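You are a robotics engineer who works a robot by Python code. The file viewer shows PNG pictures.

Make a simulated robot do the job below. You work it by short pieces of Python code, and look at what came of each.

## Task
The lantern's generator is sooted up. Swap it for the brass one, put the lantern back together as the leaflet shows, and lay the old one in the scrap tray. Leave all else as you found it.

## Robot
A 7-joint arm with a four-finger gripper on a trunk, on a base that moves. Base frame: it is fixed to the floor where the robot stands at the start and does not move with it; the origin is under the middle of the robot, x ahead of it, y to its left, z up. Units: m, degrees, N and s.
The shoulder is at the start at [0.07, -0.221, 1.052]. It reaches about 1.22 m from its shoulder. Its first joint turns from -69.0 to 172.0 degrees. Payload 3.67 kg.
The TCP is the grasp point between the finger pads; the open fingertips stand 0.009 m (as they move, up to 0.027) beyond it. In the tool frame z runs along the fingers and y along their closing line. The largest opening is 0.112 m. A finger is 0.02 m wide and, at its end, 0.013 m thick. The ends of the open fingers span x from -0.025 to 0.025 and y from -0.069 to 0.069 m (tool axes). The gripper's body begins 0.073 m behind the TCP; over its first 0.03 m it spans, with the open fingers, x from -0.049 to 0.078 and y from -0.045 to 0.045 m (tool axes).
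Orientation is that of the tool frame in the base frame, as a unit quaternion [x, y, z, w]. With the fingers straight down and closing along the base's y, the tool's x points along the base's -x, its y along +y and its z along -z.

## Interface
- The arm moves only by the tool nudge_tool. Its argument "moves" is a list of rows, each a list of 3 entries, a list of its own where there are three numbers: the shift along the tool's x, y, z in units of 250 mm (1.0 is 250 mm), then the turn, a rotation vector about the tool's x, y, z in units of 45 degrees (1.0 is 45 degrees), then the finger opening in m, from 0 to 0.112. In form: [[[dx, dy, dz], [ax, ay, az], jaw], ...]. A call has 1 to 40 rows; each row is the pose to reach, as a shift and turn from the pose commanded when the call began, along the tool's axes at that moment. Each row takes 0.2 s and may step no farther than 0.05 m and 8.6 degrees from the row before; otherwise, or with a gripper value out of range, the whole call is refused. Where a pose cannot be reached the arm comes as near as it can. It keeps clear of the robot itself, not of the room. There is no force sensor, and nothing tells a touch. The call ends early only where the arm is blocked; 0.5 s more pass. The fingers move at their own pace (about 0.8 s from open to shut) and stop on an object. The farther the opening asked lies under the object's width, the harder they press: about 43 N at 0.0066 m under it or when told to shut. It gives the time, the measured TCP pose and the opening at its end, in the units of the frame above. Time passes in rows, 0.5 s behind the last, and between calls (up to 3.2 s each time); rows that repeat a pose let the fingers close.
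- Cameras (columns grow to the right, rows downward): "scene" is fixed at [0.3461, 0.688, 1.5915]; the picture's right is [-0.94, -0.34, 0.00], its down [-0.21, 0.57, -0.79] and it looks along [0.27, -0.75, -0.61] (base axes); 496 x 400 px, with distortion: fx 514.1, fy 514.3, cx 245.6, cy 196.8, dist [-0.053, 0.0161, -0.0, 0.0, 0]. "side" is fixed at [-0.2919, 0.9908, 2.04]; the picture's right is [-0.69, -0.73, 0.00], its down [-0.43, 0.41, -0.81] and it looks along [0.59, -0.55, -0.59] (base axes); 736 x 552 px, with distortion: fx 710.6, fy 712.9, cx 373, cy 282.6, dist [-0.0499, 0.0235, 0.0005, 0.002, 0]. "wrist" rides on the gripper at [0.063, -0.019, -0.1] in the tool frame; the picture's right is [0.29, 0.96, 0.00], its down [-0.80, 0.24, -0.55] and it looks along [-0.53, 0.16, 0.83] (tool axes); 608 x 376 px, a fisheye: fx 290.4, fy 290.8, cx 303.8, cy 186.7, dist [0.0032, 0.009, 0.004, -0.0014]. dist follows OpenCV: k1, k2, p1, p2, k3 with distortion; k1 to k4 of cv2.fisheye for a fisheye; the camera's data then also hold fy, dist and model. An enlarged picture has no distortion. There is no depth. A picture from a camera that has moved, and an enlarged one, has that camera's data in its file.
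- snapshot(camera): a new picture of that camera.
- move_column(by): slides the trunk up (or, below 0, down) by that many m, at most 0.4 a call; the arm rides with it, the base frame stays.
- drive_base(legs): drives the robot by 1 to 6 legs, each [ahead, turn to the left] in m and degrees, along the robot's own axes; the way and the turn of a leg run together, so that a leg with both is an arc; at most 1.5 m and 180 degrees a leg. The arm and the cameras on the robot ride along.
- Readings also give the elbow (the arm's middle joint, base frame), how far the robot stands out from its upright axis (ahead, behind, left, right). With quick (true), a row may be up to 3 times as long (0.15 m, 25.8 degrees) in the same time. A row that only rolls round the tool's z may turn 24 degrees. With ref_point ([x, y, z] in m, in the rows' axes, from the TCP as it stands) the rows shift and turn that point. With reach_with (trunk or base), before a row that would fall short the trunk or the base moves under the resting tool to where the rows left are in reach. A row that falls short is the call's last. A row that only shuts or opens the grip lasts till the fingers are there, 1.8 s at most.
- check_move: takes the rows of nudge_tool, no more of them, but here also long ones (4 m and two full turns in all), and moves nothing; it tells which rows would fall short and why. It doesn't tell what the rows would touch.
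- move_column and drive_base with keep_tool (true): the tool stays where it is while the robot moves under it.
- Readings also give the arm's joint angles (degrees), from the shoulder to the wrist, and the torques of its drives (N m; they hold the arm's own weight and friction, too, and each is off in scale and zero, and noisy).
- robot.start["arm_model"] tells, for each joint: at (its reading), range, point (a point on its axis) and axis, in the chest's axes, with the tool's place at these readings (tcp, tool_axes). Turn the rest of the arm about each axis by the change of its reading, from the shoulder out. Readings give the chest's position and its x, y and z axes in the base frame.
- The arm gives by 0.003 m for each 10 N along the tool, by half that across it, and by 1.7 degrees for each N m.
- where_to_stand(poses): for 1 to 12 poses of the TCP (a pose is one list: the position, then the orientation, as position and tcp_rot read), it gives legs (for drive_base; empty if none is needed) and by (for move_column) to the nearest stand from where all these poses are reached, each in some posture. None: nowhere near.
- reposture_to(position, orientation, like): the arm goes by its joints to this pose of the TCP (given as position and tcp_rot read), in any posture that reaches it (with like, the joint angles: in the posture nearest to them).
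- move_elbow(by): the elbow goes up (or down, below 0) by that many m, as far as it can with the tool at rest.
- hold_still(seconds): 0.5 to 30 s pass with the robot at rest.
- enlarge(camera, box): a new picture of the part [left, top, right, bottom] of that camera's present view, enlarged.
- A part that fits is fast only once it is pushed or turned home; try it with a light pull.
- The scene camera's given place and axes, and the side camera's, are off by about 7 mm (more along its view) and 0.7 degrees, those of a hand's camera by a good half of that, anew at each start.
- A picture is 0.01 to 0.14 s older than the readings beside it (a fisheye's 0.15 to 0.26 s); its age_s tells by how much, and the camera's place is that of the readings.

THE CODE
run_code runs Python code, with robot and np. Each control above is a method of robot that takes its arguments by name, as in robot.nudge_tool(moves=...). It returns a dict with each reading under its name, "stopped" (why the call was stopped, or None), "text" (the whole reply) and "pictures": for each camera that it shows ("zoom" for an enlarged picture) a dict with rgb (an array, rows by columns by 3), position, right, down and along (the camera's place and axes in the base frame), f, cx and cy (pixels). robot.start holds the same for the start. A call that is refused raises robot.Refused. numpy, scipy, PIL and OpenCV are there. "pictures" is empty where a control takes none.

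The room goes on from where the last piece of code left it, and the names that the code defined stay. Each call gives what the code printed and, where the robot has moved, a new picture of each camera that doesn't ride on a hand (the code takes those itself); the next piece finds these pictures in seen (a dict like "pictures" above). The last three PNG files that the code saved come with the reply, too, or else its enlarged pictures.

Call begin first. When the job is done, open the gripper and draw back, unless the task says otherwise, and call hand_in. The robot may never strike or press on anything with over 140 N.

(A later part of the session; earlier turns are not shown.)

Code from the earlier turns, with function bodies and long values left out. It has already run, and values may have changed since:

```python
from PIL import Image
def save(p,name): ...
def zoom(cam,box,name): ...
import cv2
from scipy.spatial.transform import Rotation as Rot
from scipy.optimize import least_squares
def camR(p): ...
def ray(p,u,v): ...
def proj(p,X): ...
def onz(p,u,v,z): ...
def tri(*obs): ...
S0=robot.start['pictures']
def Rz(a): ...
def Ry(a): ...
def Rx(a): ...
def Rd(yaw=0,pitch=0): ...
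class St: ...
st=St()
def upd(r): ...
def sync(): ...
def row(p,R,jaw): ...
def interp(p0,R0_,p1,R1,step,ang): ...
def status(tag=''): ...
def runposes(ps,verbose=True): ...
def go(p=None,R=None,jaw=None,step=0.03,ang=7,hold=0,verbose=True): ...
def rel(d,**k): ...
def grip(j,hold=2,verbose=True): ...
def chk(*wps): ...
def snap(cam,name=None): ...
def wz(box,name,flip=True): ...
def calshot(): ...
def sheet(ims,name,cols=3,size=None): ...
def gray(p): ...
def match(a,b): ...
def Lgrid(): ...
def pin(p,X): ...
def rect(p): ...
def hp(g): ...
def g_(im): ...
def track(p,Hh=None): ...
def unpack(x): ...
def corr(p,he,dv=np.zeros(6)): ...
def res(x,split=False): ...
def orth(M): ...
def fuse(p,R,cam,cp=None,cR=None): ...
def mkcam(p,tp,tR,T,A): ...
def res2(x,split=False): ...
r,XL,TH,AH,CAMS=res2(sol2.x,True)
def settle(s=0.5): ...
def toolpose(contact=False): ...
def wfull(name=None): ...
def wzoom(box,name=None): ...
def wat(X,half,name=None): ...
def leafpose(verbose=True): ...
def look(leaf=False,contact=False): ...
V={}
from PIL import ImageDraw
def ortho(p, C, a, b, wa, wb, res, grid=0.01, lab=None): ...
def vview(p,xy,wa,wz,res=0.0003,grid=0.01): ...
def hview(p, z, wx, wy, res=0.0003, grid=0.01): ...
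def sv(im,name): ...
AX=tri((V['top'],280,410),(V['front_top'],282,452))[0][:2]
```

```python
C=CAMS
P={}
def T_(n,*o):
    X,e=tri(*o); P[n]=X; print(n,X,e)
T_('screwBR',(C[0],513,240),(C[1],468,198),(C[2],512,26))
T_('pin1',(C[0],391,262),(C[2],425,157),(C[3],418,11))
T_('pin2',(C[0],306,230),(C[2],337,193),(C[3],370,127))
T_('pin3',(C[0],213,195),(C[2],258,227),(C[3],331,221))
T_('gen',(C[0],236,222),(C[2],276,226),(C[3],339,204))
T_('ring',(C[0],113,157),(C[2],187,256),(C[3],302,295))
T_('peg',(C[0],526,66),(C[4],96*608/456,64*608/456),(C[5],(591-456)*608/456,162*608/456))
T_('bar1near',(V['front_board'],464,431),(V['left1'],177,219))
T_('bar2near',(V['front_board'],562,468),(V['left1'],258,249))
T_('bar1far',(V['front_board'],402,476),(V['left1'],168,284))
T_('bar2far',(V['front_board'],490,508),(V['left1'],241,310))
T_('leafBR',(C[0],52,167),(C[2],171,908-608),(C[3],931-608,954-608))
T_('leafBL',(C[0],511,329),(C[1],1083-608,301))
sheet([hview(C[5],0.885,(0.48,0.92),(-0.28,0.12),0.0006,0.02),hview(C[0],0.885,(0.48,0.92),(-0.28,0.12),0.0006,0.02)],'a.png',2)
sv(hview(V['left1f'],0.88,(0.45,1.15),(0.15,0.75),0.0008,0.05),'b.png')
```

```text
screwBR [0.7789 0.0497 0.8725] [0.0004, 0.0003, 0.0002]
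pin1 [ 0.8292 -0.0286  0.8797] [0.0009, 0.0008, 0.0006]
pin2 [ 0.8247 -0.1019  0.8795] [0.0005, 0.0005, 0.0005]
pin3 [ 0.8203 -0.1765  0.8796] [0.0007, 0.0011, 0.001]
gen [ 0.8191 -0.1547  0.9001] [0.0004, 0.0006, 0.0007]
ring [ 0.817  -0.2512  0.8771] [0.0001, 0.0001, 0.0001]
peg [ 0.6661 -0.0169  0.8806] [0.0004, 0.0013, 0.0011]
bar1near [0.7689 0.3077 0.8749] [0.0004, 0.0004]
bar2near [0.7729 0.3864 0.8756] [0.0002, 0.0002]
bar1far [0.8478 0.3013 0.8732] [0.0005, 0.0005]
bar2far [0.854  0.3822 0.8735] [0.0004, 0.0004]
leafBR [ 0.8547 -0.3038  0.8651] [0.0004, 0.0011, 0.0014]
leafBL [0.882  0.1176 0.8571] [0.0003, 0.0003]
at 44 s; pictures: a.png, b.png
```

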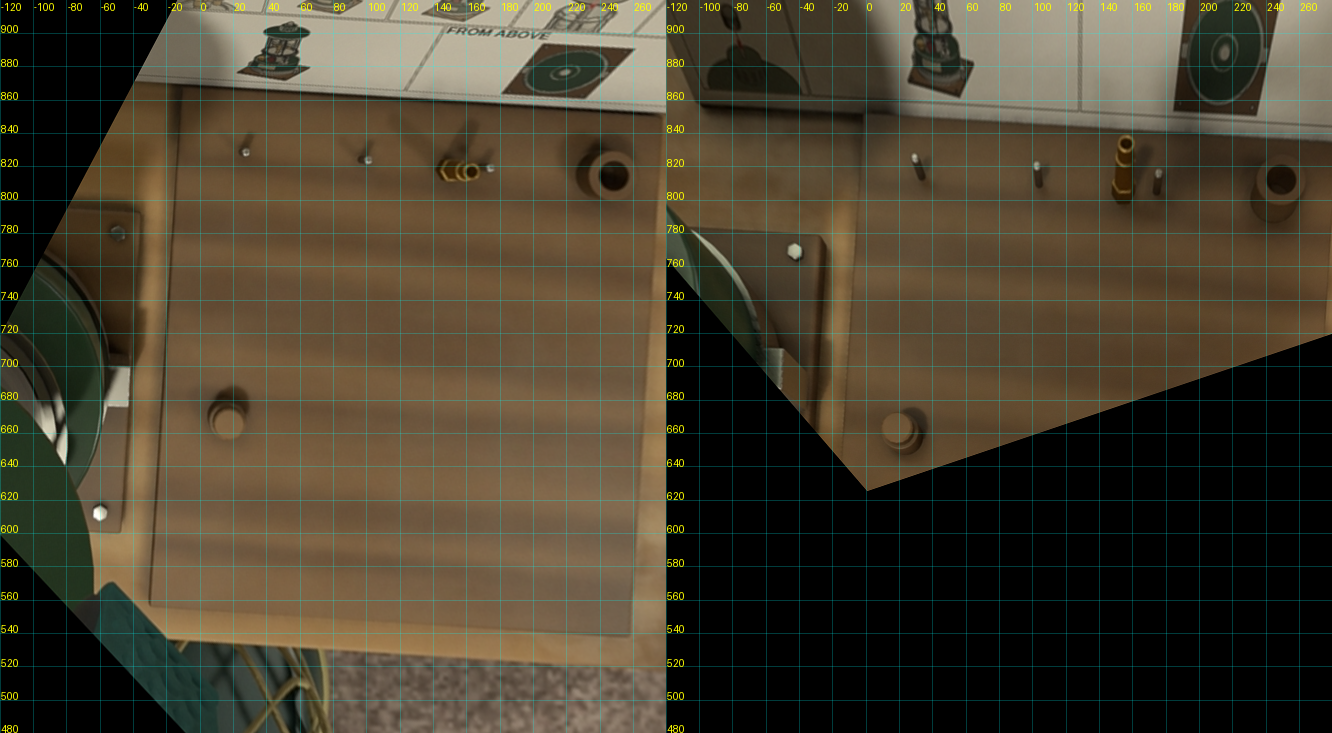

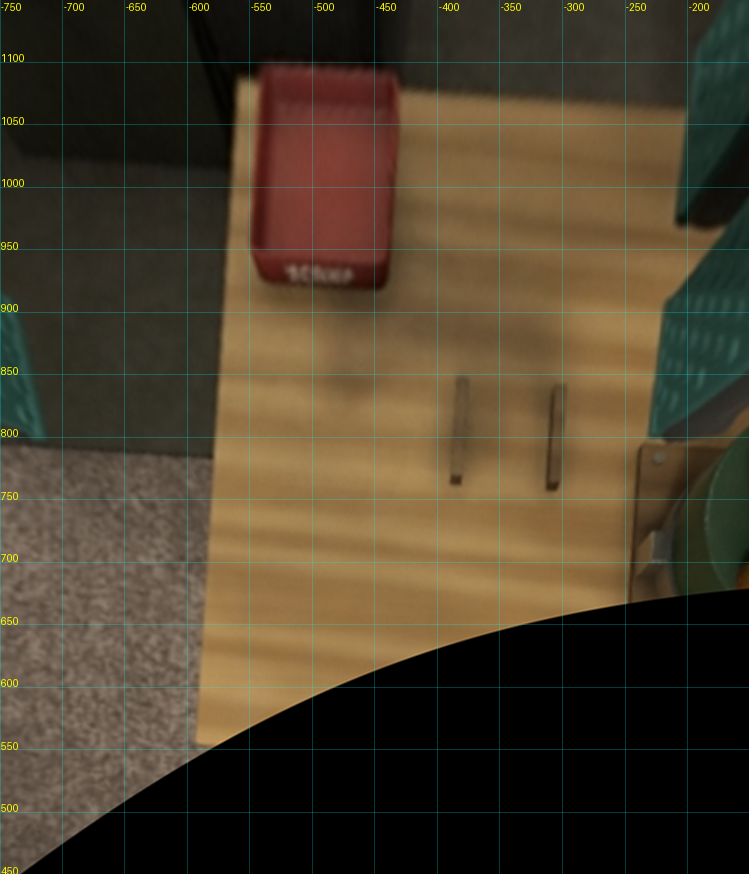

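```python
go([0.45,0.1,1.32],Rd(0,10),step=0.045)
FX={'scene':(np.zeros(3),np.eye(3)),'side':(np.zeros(3),np.eye(3))}
def fixcam(p,cam,fx=None):
    dp,dR=FX[cam] if fx is None else fx
    q=dict(p); q['position']=np.array(p['position'])+dp; q['right'],q['down'],q['along']=(dR@orth(camR(p).T)).T; return q
def fz(cam,box,name=None,raw=False):
    p=robot.enlarge(camera=cam,box=[int(round(b)) for b in box])['pictures']['zoom']
    if name: save(p,name)
    return p if raw else fixcam(p,cam)
def fat(cam,X,half,name=None,raw=False):
    u,v=proj(fixcam(S0[cam],cam),X); H,W=S0[cam]['rgb'].shape[:2]; hw=half*W/H
    u=np.clip(u,hw,W-hw); v=np.clip(v,half,H-half)
    return fz(cam,[u-hw,v-half,u+hw,v+half],name,raw)
LO={}
for cam,boxes in [('scene',[[0,60,200,280]]),('side',[[265,155,435,325]])]:
    LO[cam]=[]
    for b in boxes:
        z=fz(cam,b,raw=True); o=track(z); print(cam,len(o)); LO[cam].append((z,o))
def pnp(cam,extra=[]):
    def f(d):
        fx=(d[:3],Rot.from_rotvec(d[3:]).as_matrix()); r=[]
        for z,o in LO[cam]:
            ks=list(o); r.append((pin(fixcam(z,cam,fx),XL[ks])-np.array([o[k] for k in ks])).ravel()/0.15)
        for z,uv,X,sg in extra:
            q=fixcam(z,cam,fx); r.append((pin(q,np.array(X))-np.array(uv))/z['f']*np.linalg.norm(X-q['position'])/sg)
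        return np.concatenate(r+[d[:3]/0.008,d[3:]/0.012])
    s=least_squares(f,np.zeros(6),loss='soft_l1',f_scale=2,x_scale=1e-3); d=s.x
    FX[cam]=(d[:3],Rot.from_rotvec(d[3:]).as_matrix())
    print(cam,d[:3]*1000,np.degrees(d[3:]),'rms',np.sqrt(np.mean(s.fun**2)),'sd',np.sqrt(np.diag(np.linalg.inv(s.jac.T@s.jac)))*1000)
    if extra: print(s.fun[-6-2*len(extra):-6].reshape(-1,2))
pnp('scene'); pnp('side')
def mark(p,Xs,col=(255,0,0)):
    I=Image.fromarray(np.asarray(p['rgb'])); d=ImageDraw.Draw(I)
    for X in Xs:
        u,v=proj(p,X); d.line([u-5,v,u+5,v],fill=col); d.line([u,v-5,u,v+5],fill=col)
    return np.array(I)
def circ(c,r,n=72,z=None):
    t=np.linspace(0,2*np.pi,n+1); return np.c_[c[0]+r*np.cos(t),c[1]+r*np.sin(t),np.full(n+1,c[2] if z is None else z)]
def draw(p,curves,pts=[],col=(255,0,0),scale=1,dots=True):
    im=np.asarray(p['rgb']); 
    if scale!=1: im=cv2.resize(im,None,fx=scale,fy=scale,interpolation=cv2.INTER_CUBIC)
    I=Image.fromarray(im); d=ImageDraw.Draw(I)
    for c in curves:
        uv=(proj(p,c)+0.5)*scale-0.5
        if dots: d.point([tuple(np.round(x)) for x in uv],fill=col)
        else: d.line([tuple(x) for x in uv],fill=col)
    for X in pts:
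        u,v=(proj(p,X)+0.5)*scale-0.5; d.line([u-5,v,u+5,v],fill=col); d.line([u,v-5,u,v+5],fill=col)
    return np.array(I)
a=fat('scene',[*AX,1.15],35); b=fat('side',[*AX,1.15],35)
cs=[circ([*AX,1.178],0.013),circ([*AX,1.164],0.028),circ([*AX,1.119],0.08,200)]
sheet([draw(a,cs),draw(b,cs)],'a.png',2)
b=fat('side',[0.78,-0.1,0.88],50); sv(draw(b,[],list(P.values())),'b.png')
b=fat('side',[0.78,0.33,0.88],50); sv(draw(b,[],list(P.values())),'c.png')
```

```text
p [0.4504 0.1004 1.319 ] err mm [ 0.4  0.4 -1. ] rot err [ 0.1  -0.44  0.12] open 0.1121 q [121.1  20.5 103.5 118.6 117.2  97.8 -77.7] tq [36.5   5.57 17.48 -7.77  0.39 -0.16 -0.16] t 46.1
scene 202
side 202
scene [-0.2412 12.5903  9.3586] [-0.6283 -0.6073 -0.0452] rms 0.3326413566630991 sd [0.3505 0.1692 0.3235 0.2051 0.3308 0.2296]
side [-5.1779  4.1921  5.9533] [-0.2066  0.1035  0.13  ] rms 0.2915126455363138 sd [0.5174 0.3446 0.4736 0.1647 0.2804 0.2364]
at 46 s; pictures: scene, side, a.png, b.png, c.png
```

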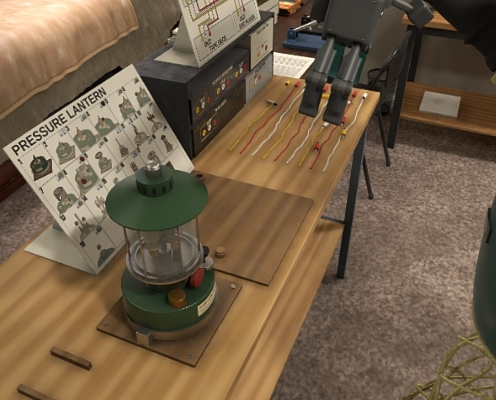

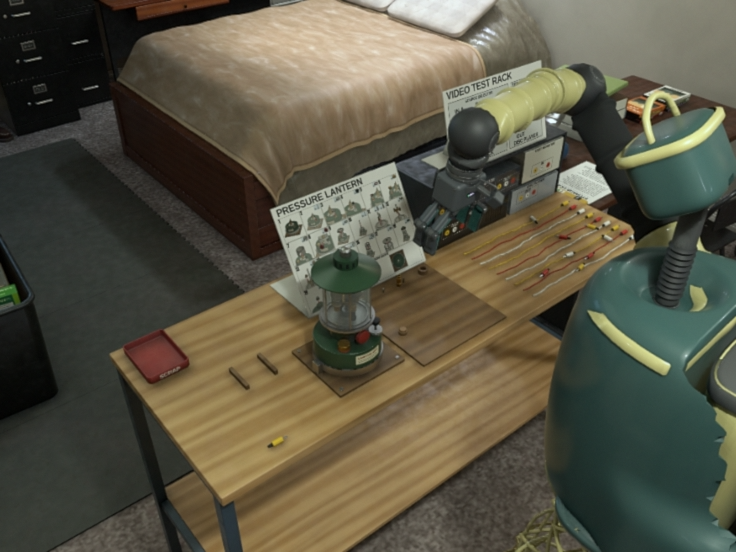

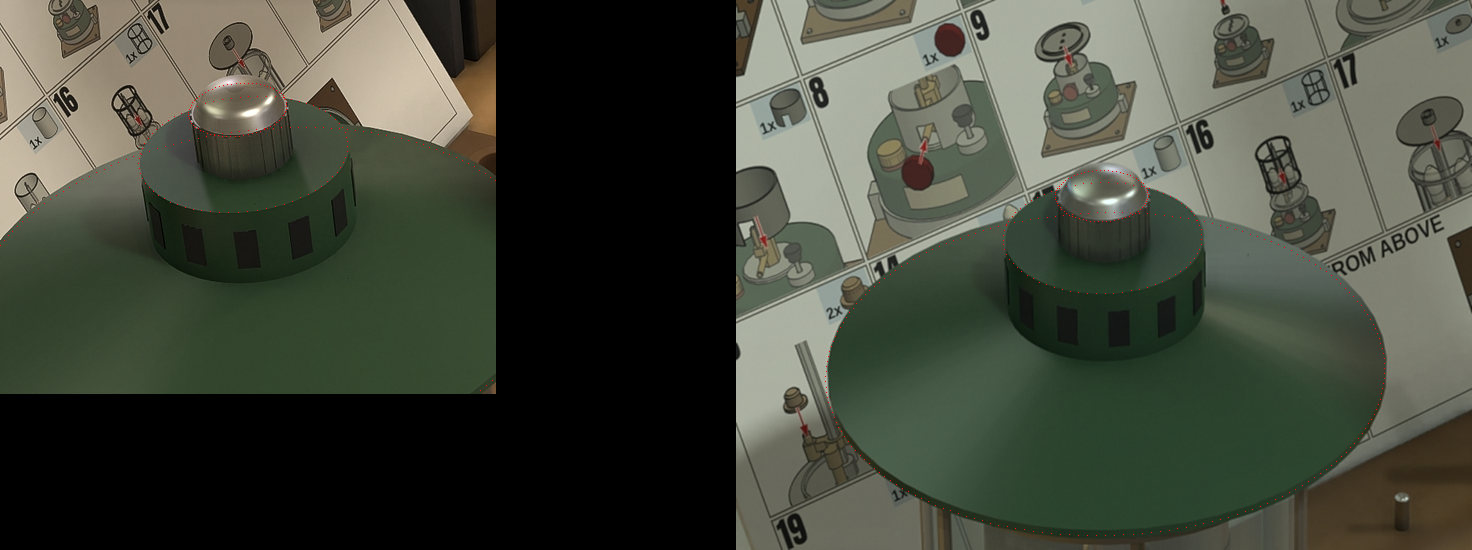

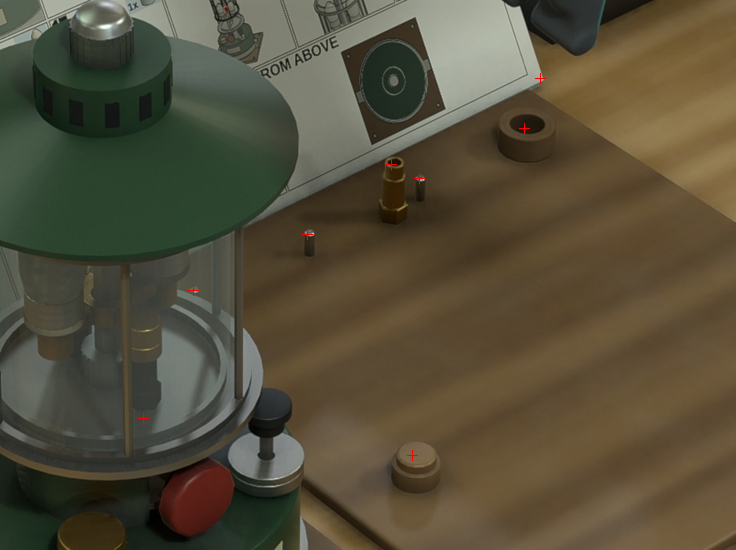

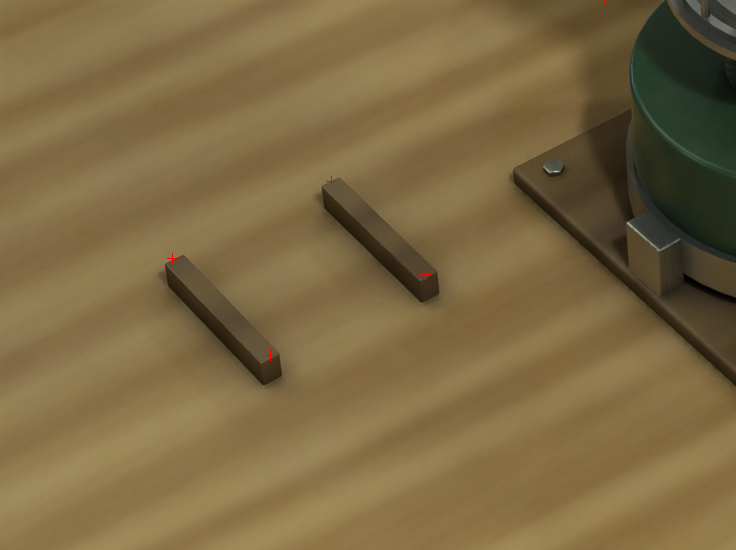

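```python
go([0.50,0.2,1.27],Rd(-70,0),step=0.045)
ims=[];ims2=[]
GW={}
for j in [0.112,0.08,0.056,0.026,0.012,0.0]:
    grip(j,hold=3,verbose=False); look(); print(j,st.open,st.tp)
    z=fat('scene',st.tp+[0,0,0.02],65)
    ims.append(ortho(z,st.tp+st.tR@[0.025,0,0],st.tR[:,1],-st.tR[:,2],(-0.075,0.075),(-0.04,0.08),0.0003))
    GW[j]=wzoom([40,40,560,330]); ims2.append(st.w['rgb'])
print(st.tR,st.tR.T@(z['position']-st.tp))
sheet(ims,'a.png',3); sheet(ims2,'b.png',2)
```

```text
p [0.5    0.2014 1.2687] err mm [ 0.   1.4 -1.3] rot err [ 0.09 -0.07 -0.21] open 0.1121 q [125.4  10.5  88.7 104.8 125.   86.4 -17.1] tq [40.11 10.11 18.75 -7.59  0.46 -0.38 -0.21] t 49.0
0.112 0.1121 [0.4998 0.2    1.2692]
0.08 0.0802 [0.5    0.1999 1.2691]
0.056 0.056 [0.5002 0.1996 1.2702]
0.026 0.0258 [0.5003 0.1994 1.2701]
0.012 0.0119 [0.5003 0.2    1.27  ]
0.0 0.0 [0.4997 0.1999 1.2701]
[[-0.3401  0.9404 -0.0001]
 [ 0.9404  0.3401  0.0039]
 [ 0.0037  0.0013 -1.    ]] [ 0.5244  0.026  -0.3288]
at 59 s; pictures: scene, side, a.png, b.png
```

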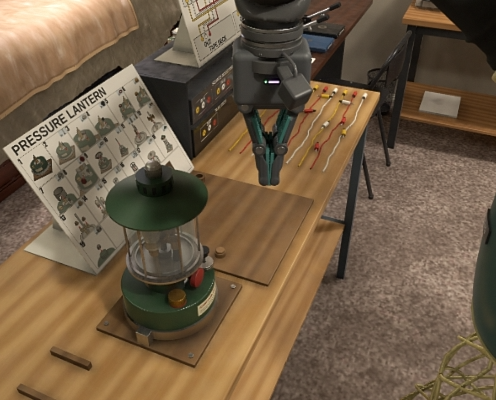

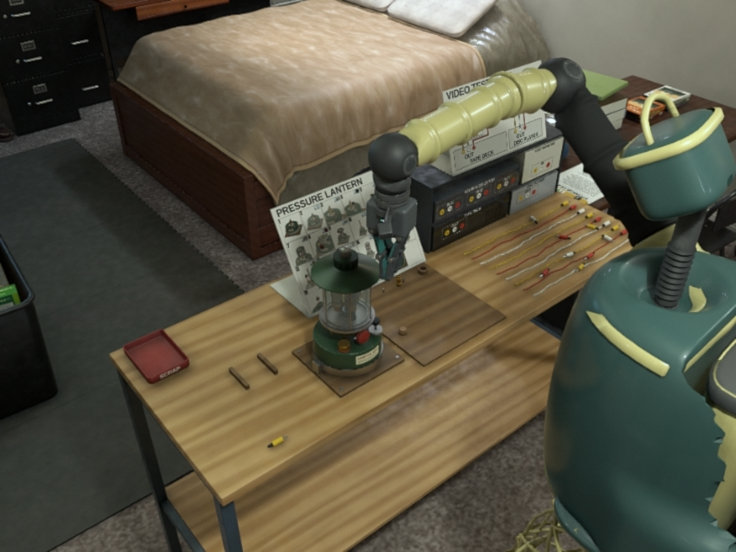

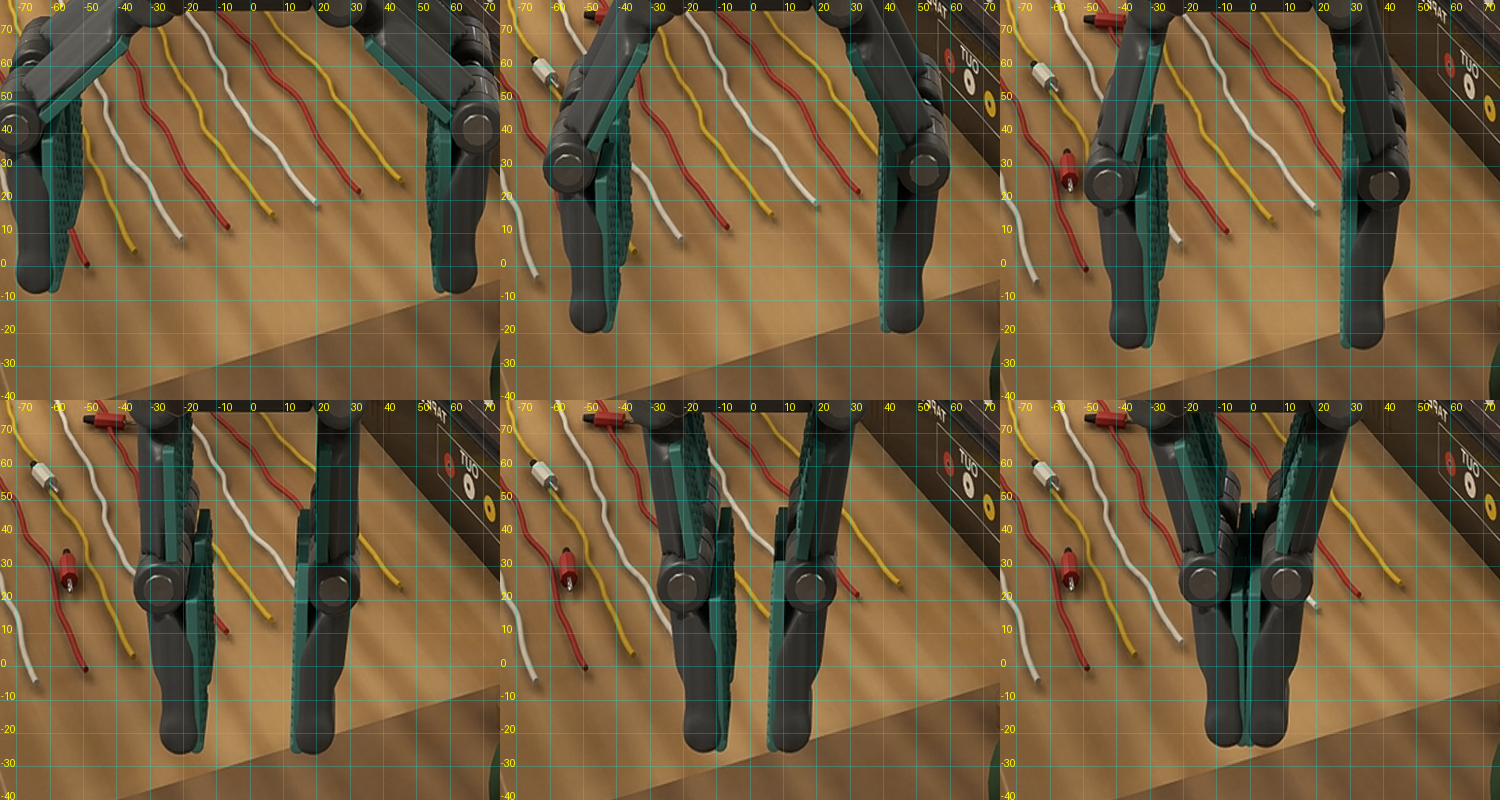

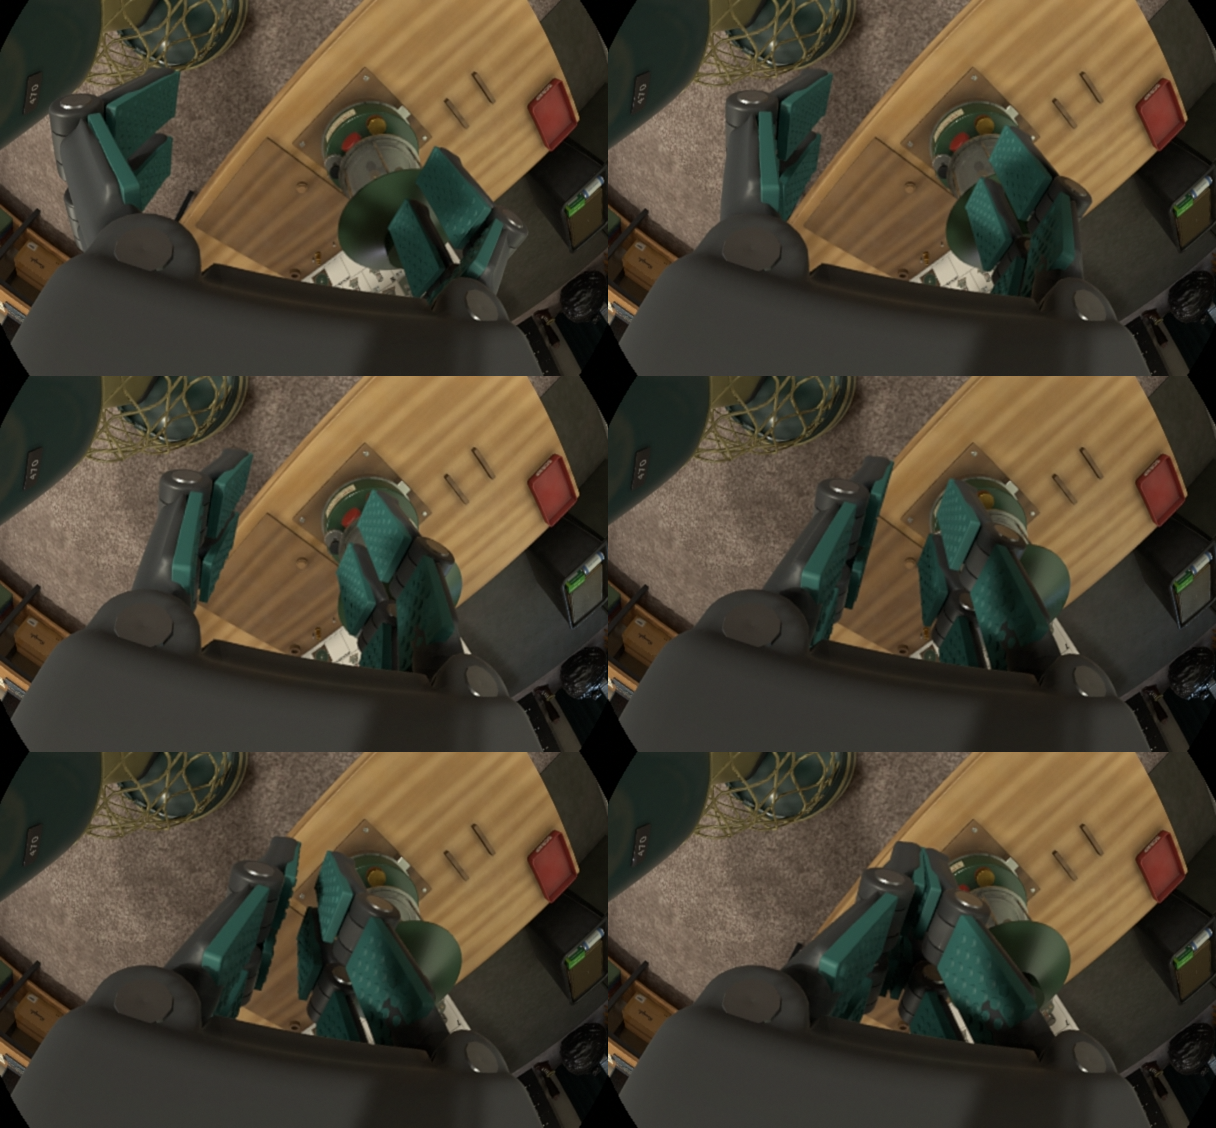

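```python
ims=[]
for j in [0.056,0.026,0.012]:
    z=GW[j]; ims.append(ortho(z,z['tp']+z['tR']@[0.025,0,0],z['tR'][:,1],-z['tR'][:,2],(-0.05,0.05),(-0.04,0.04),0.0002))
sheet(ims,'a.png',3)
go(R=Rd(20,0),jaw=0.026); look()
z=fat('scene',st.tp+[0,0,0.02],65)
print(st.tR.T@(z['position']-st.tp))
a=ortho(z,st.tp+st.tR@[0,0.026,0],st.tR[:,0],-st.tR[:,2],(-0.05,0.05),(-0.04,0.08),0.0002)
z=GW[0.112]
b=ortho(z,z['tp']+z['tR']@[0,0.056,0],z['tR'][:,0],-z['tR'][:,2],(-0.05,0.05),(-0.04,0.08),0.0002)
c=ortho(z,z['tp']+z['tR']@[0,-0.056,0],z['tR'][:,0],-z['tR'][:,2],(-0.05,0.05),(-0.04,0.08),0.0002)
sheet([a,b,c],'b.png',3)
```

```text
p [0.4998 0.1998 1.2708] err mm [-0.2 -0.2  0.8] rot err [ 0.   -0.    0.28] open 0.0259 q [ 112.3    9.4  101.9  105.   115.6   98.4 -100.4] tq [43.27  7.75 19.52 -4.85  0.75 -0.19 -0.18] t 62.5
[-0.0265  0.522  -0.3315]
at 63 s; pictures: scene, side, a.png, b.png
```

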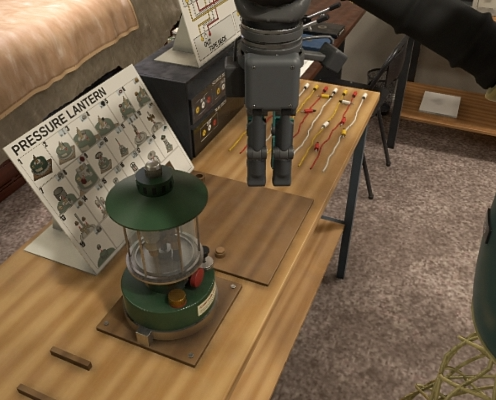

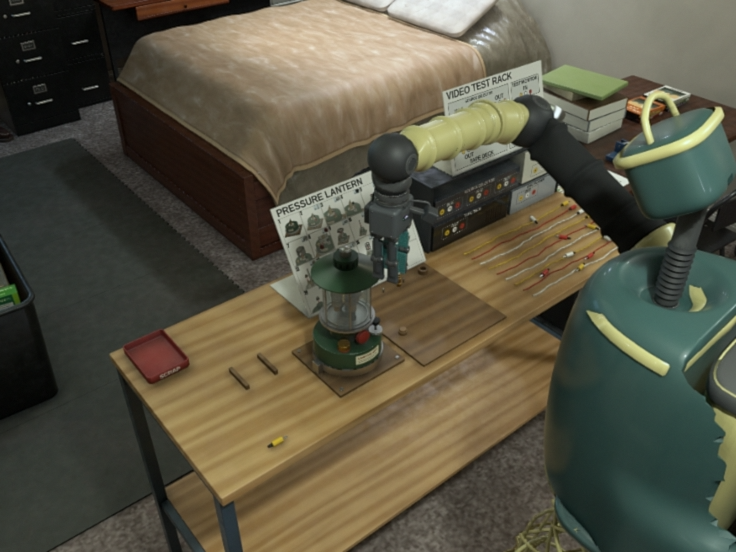

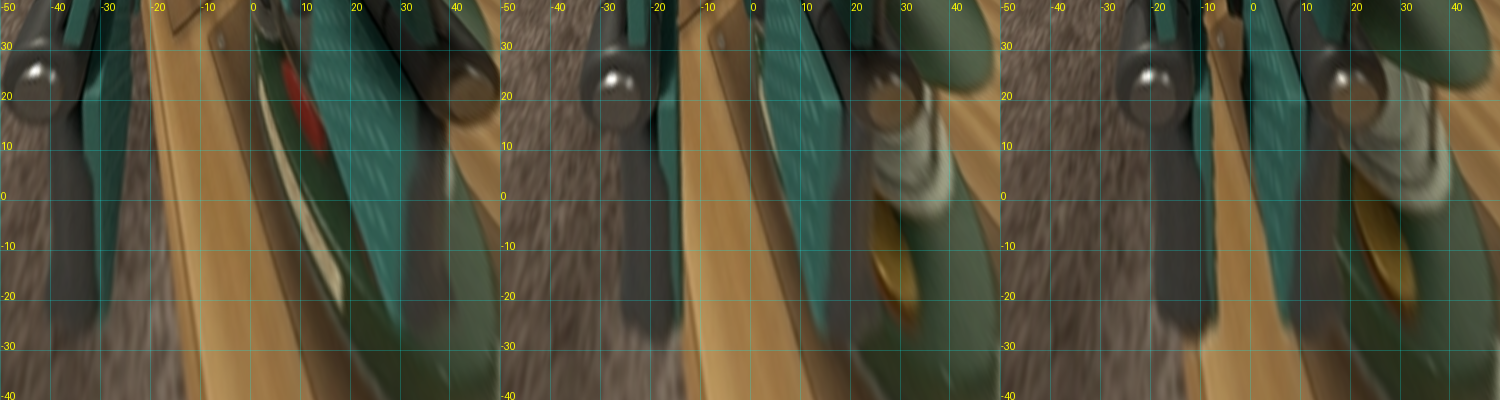

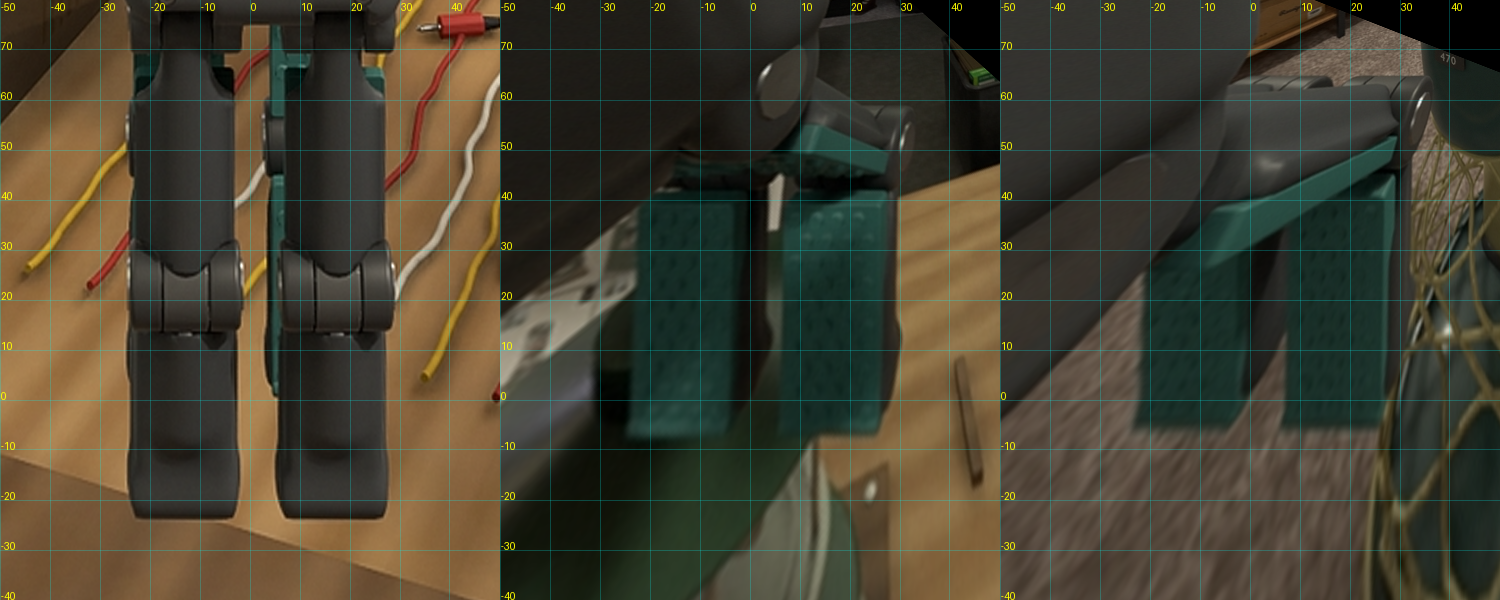

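```python
go([*AX,1.26],Rd(-70),jaw=0.046,step=0.04)
go([*AX,1.1935],step=0.015,hold=1)
look(); print(st.tp)
def views3(X,half=30,name='a.png',whalf=60,curves=[],pts=[]):
    a=fat('scene',X,half*1.2); b=fat('side',X,half); c=wat(X,whalf)
    st.v3=(a,b,c)
    ims=[draw(a,curves,pts,scale=550/394),draw(b,curves,pts),draw(c,curves,pts,scale=550/608)]
    sv(np.hstack([i[:550] for i in ims]),name)
views3([*AX,1.18])
```

```text
p [0.6963 0.1418 1.2596] err mm [-1.4  0.6 -0.4] rot err [ 0.26  0.38 -0.3 ] open 0.046 q [116.8  13.5  86.2  86.9 116.2  93.9 -36.4] tq [50.24  8.09 20.45 -4.95  0.59 -0.25 -0.23] t 66.0
 p [0.6966 0.141  1.1933] err mm [-1.1 -0.2 -0.2] rot err [ 0.13  0.19 -0.21] open 0.046 q [113.7  14.3  83.6  90.8 113.1  89.4 -34.8] tq [49.79  6.2  20.86 -4.75  0.57 -0.26 -0.13] t 67.6
[0.6978 0.1416 1.1935]
at 68 s; pictures: scene, side, a.png
```

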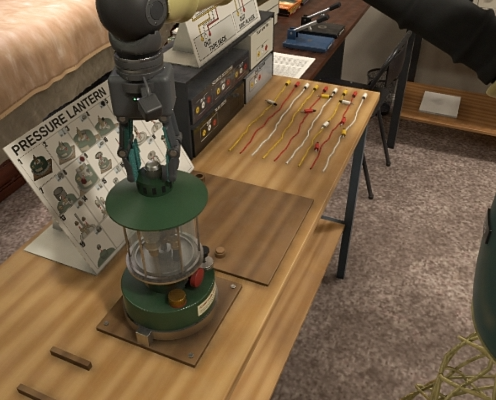

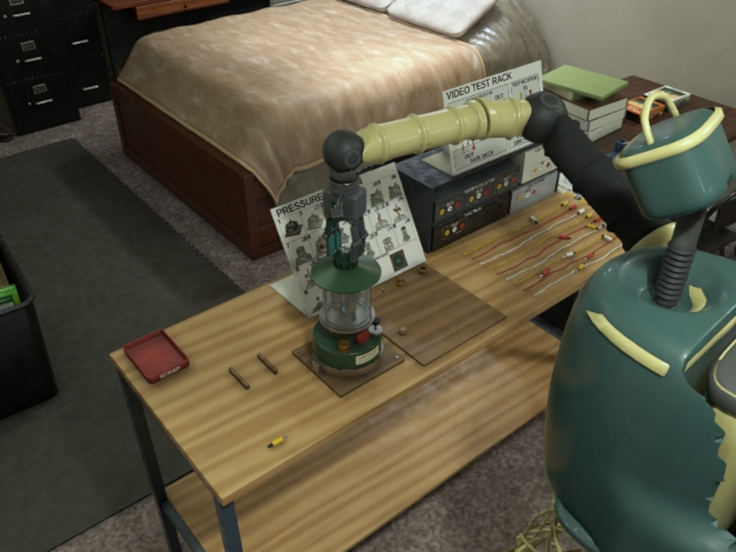

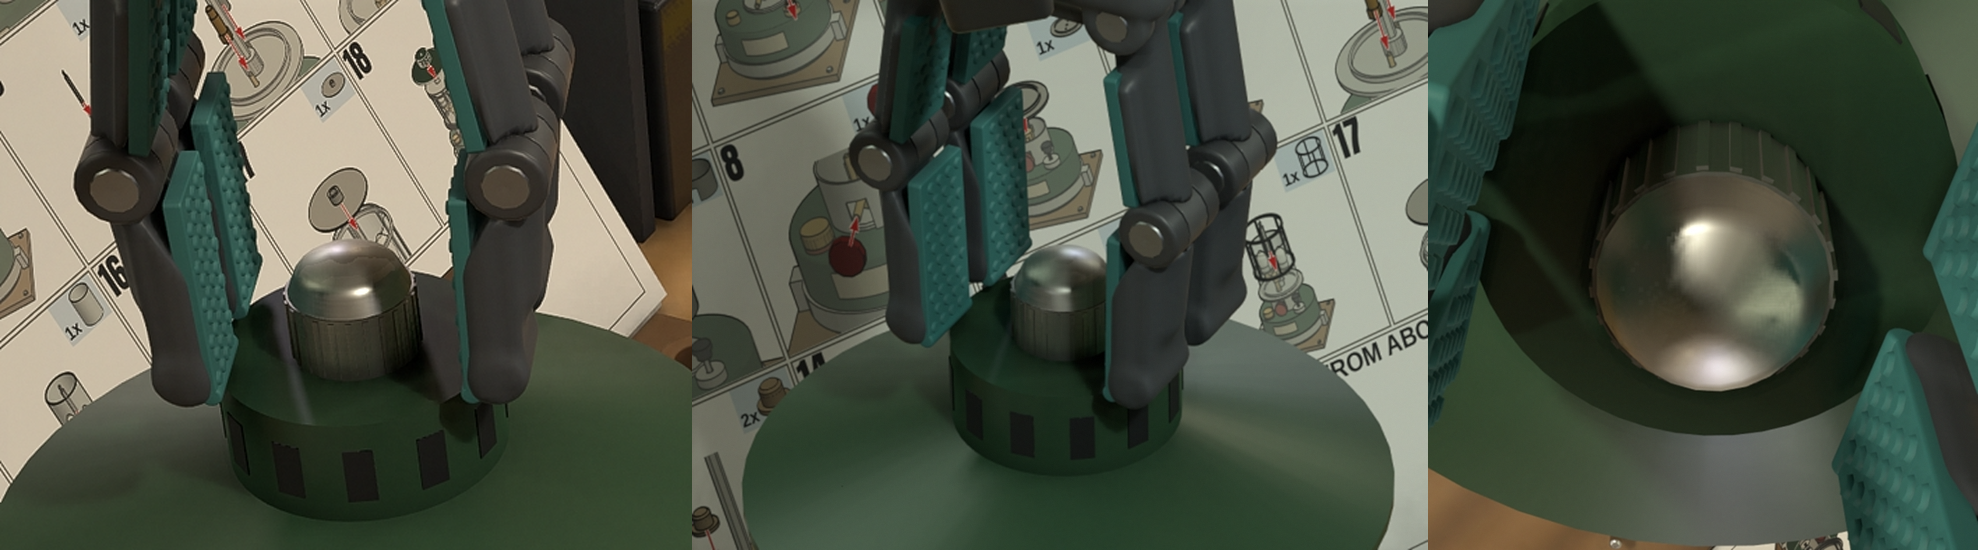

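```python
AM=robot.start['arm_model']
def jac(q):
    R=np.eye(3); t=np.zeros(3); axs=[];pts=[]
    for i in range(7):
        a=R@np.array(AM['axis'][i]); p=R@np.array(AM['point'][i])+t; axs.append(a); pts.append(p)
        Ri=Rot.from_rotvec(a/np.linalg.norm(a)*np.radians(q[i]-AM['at'][i])).as_matrix(); R=Ri@R; t=Ri@(t-p)+p
    tcp=R@np.array(AM['tcp'])+t
    return np.array([np.r_[np.cross(a,tcp-p),a] for a,p in zip(axs,pts)]).T
def tqavg(n=3):
    T=[]
    for i in range(n): settle(); T.append(st.tq)
    return np.mean(T,0)
SG=np.array([0.5,0.4,0.3,0.25,0.12,0.08,0.05])
def wrench(dt):
    J=jac(st.q); A=np.r_[J.T/SG[:,None],np.diag([0,0,0,2,2,1.])]; return np.linalg.lstsq(A,np.r_[dt/SG,np.zeros(6)],rcond=None)[0]
V['nut0']=st.v3
tq0=tqavg()
grip(0.018,hold=4); print('F',wrench(tqavg()-tq0))
look(contact=True); print(st.tp); views3([*AX,1.18],name='a.png')
rel([0,0,0.003],step=0.001); print('F',wrench(tqavg()-tq0))
look(contact=True); print(st.tp); views3([*AX,1.18],name='b.png')
```

```text
p [0.6981 0.1416 1.1929] err mm [ 0.4  0.4 -0.6] rot err [ 0.32  0.06 -0.05] open 0.0234 q [113.7  14.3  83.7  90.7 113.   89.4 -34.8] tq [49.5   5.35 20.9  -3.13  1.35 -0.04 -0.1 ] t 71.0
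F [-2.8118  0.1424 -0.9016 -0.0539  0.0629  0.0042]
[0.6978 0.1413 1.1931]
 p [0.6982 0.1417 1.1929] err mm [ 0.5  0.5 -3.6] rot err [ 0.16  0.03 -0.05] open 0.0234 q [113.8  14.2  83.7  90.7 113.1  89.4 -34.8] tq [54.63  6.05 24.65 -4.98  1.15 -0.17 -0.12] t 73.8
F [-2.6682  0.2327  6.2232  0.2114 -0.2315  0.0315]
[0.6979 0.1413 1.1931]
at 76 s; pictures: scene, side, a.png, b.png
```

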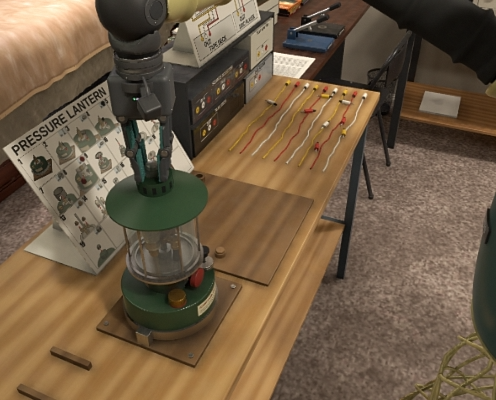

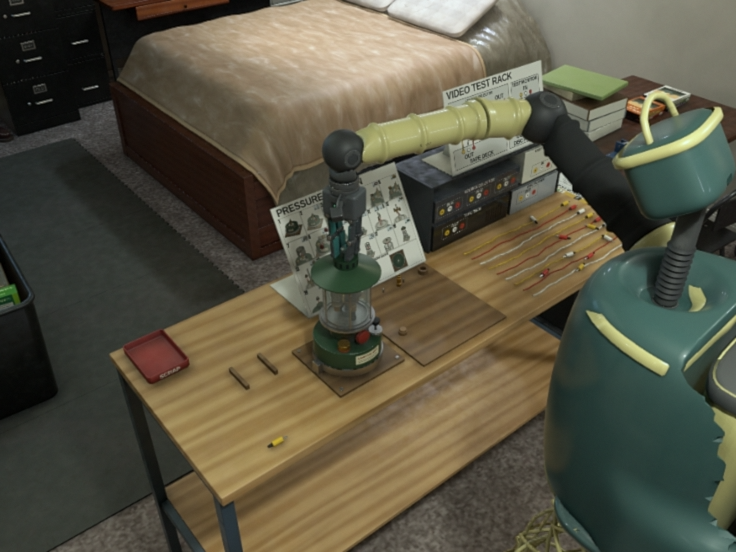

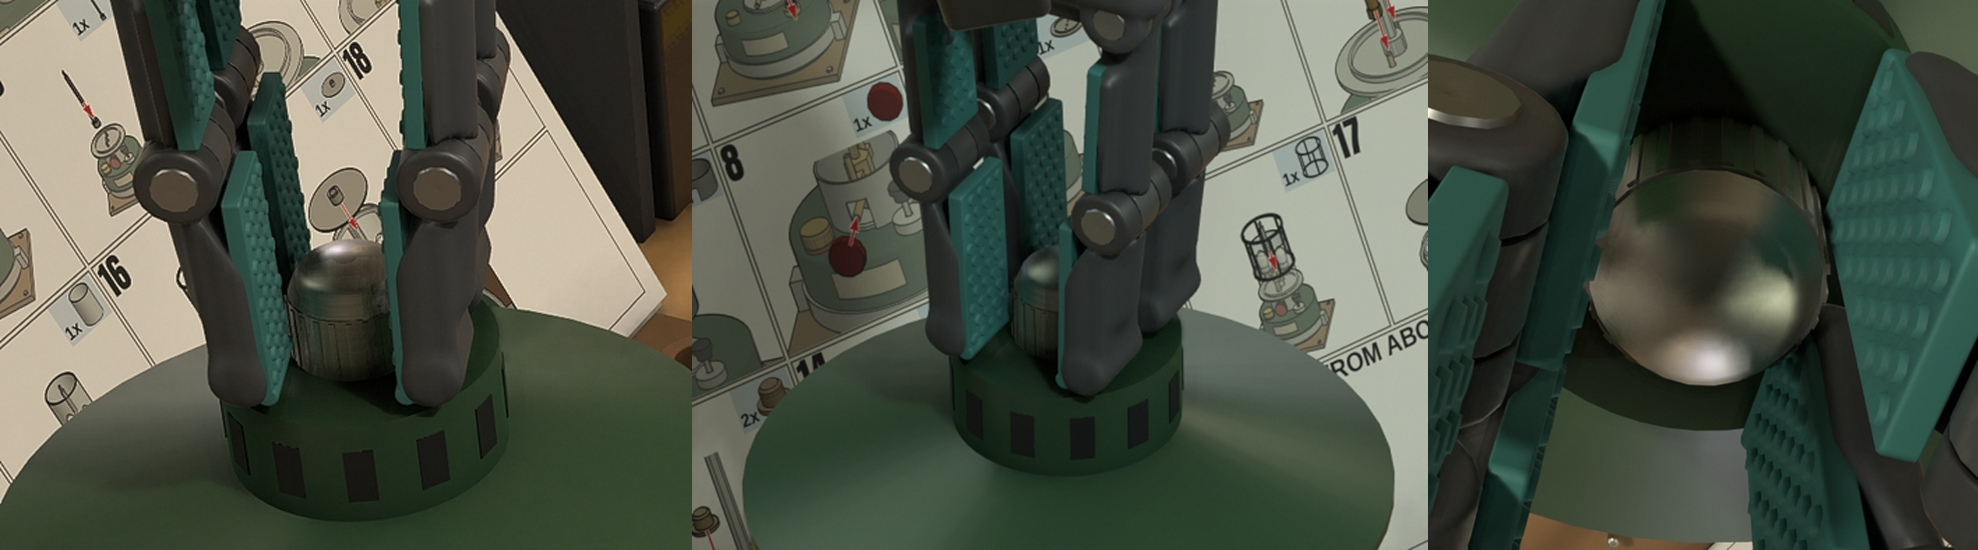

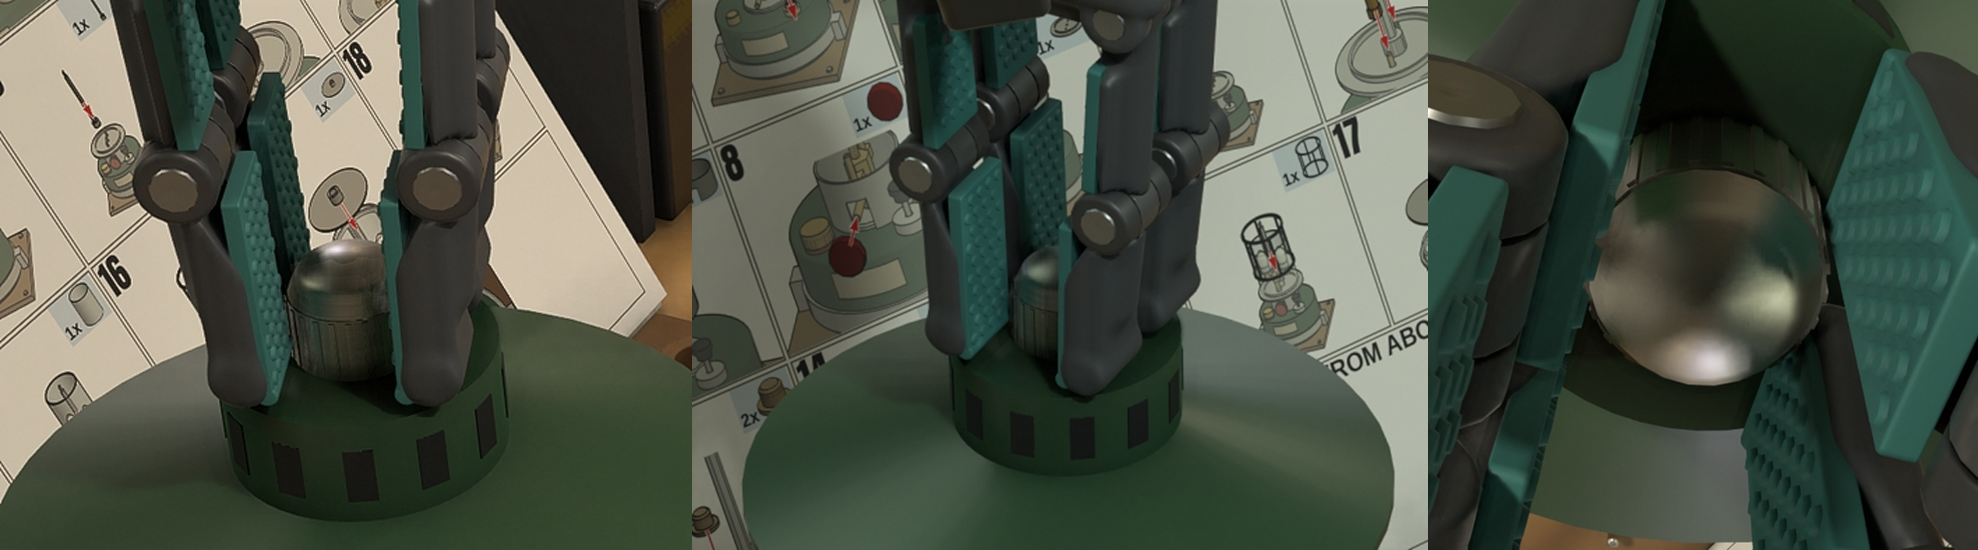

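```python
go([*AX,1.1945],step=0.001)
for yaw in [-65,-55,-40]:
    go(R=Rd(yaw),ang=3); print('F',wrench(tqavg(2)-tq0))
look(contact=True); print(st.tp); views3([*AX,1.18],name='a.png')
```

```text
p [0.6981 0.1417 1.1929] err mm [ 0.4  0.5 -1.6] rot err [ 0.16  0.03 -0.05] open 0.0234 q [113.8  14.3  83.7  90.7 113.1  89.4 -34.8] tq [50.71  4.94 22.55 -3.64  1.14 -0.46 -0.1 ] t 76.4
 p [0.6981 0.1416 1.193 ] err mm [ 0.4  0.4 -1.5] rot err [ 0.32  0.07 -0.09] open 0.0234 q [113.3  14.4  84.2  90.8 112.7  89.7 -39.6] tq [51.14  6.7  23.16 -4.41  0.9   0.11 -0.02] t 77.1
F [-2.4088 -0.4688  1.9409 -0.1856 -0.1115  0.0467]
 p [0.698  0.1416 1.193 ] err mm [ 0.3  0.4 -1.5] rot err [ 0.26  0.25 -0.03] open 0.0234 q [112.5  14.4  85.2  90.7 112.   90.6 -49.4] tq [49.93  5.41 22.25 -3.66  1.03 -0.03 -0.15] t 79.1
F [-2.8156  0.2049  1.2735 -0.1996 -0.1044  0.0403]
 p [0.6979 0.1414 1.193 ] err mm [ 0.2  0.2 -1.5] rot err [0.08 0.22 0.01] open 0.0234 q [111.4  14.4  86.6  90.6 111.   91.9 -64. ] tq [51.12  5.95 22.48 -3.49  0.91  0.49 -0.07] t 81.5
F [-3.2002 -1.7625  1.5785 -0.1526 -0.173   0.0876]
[0.6979 0.1409 1.1929]
at 83 s; pictures: scene, side, a.png
```

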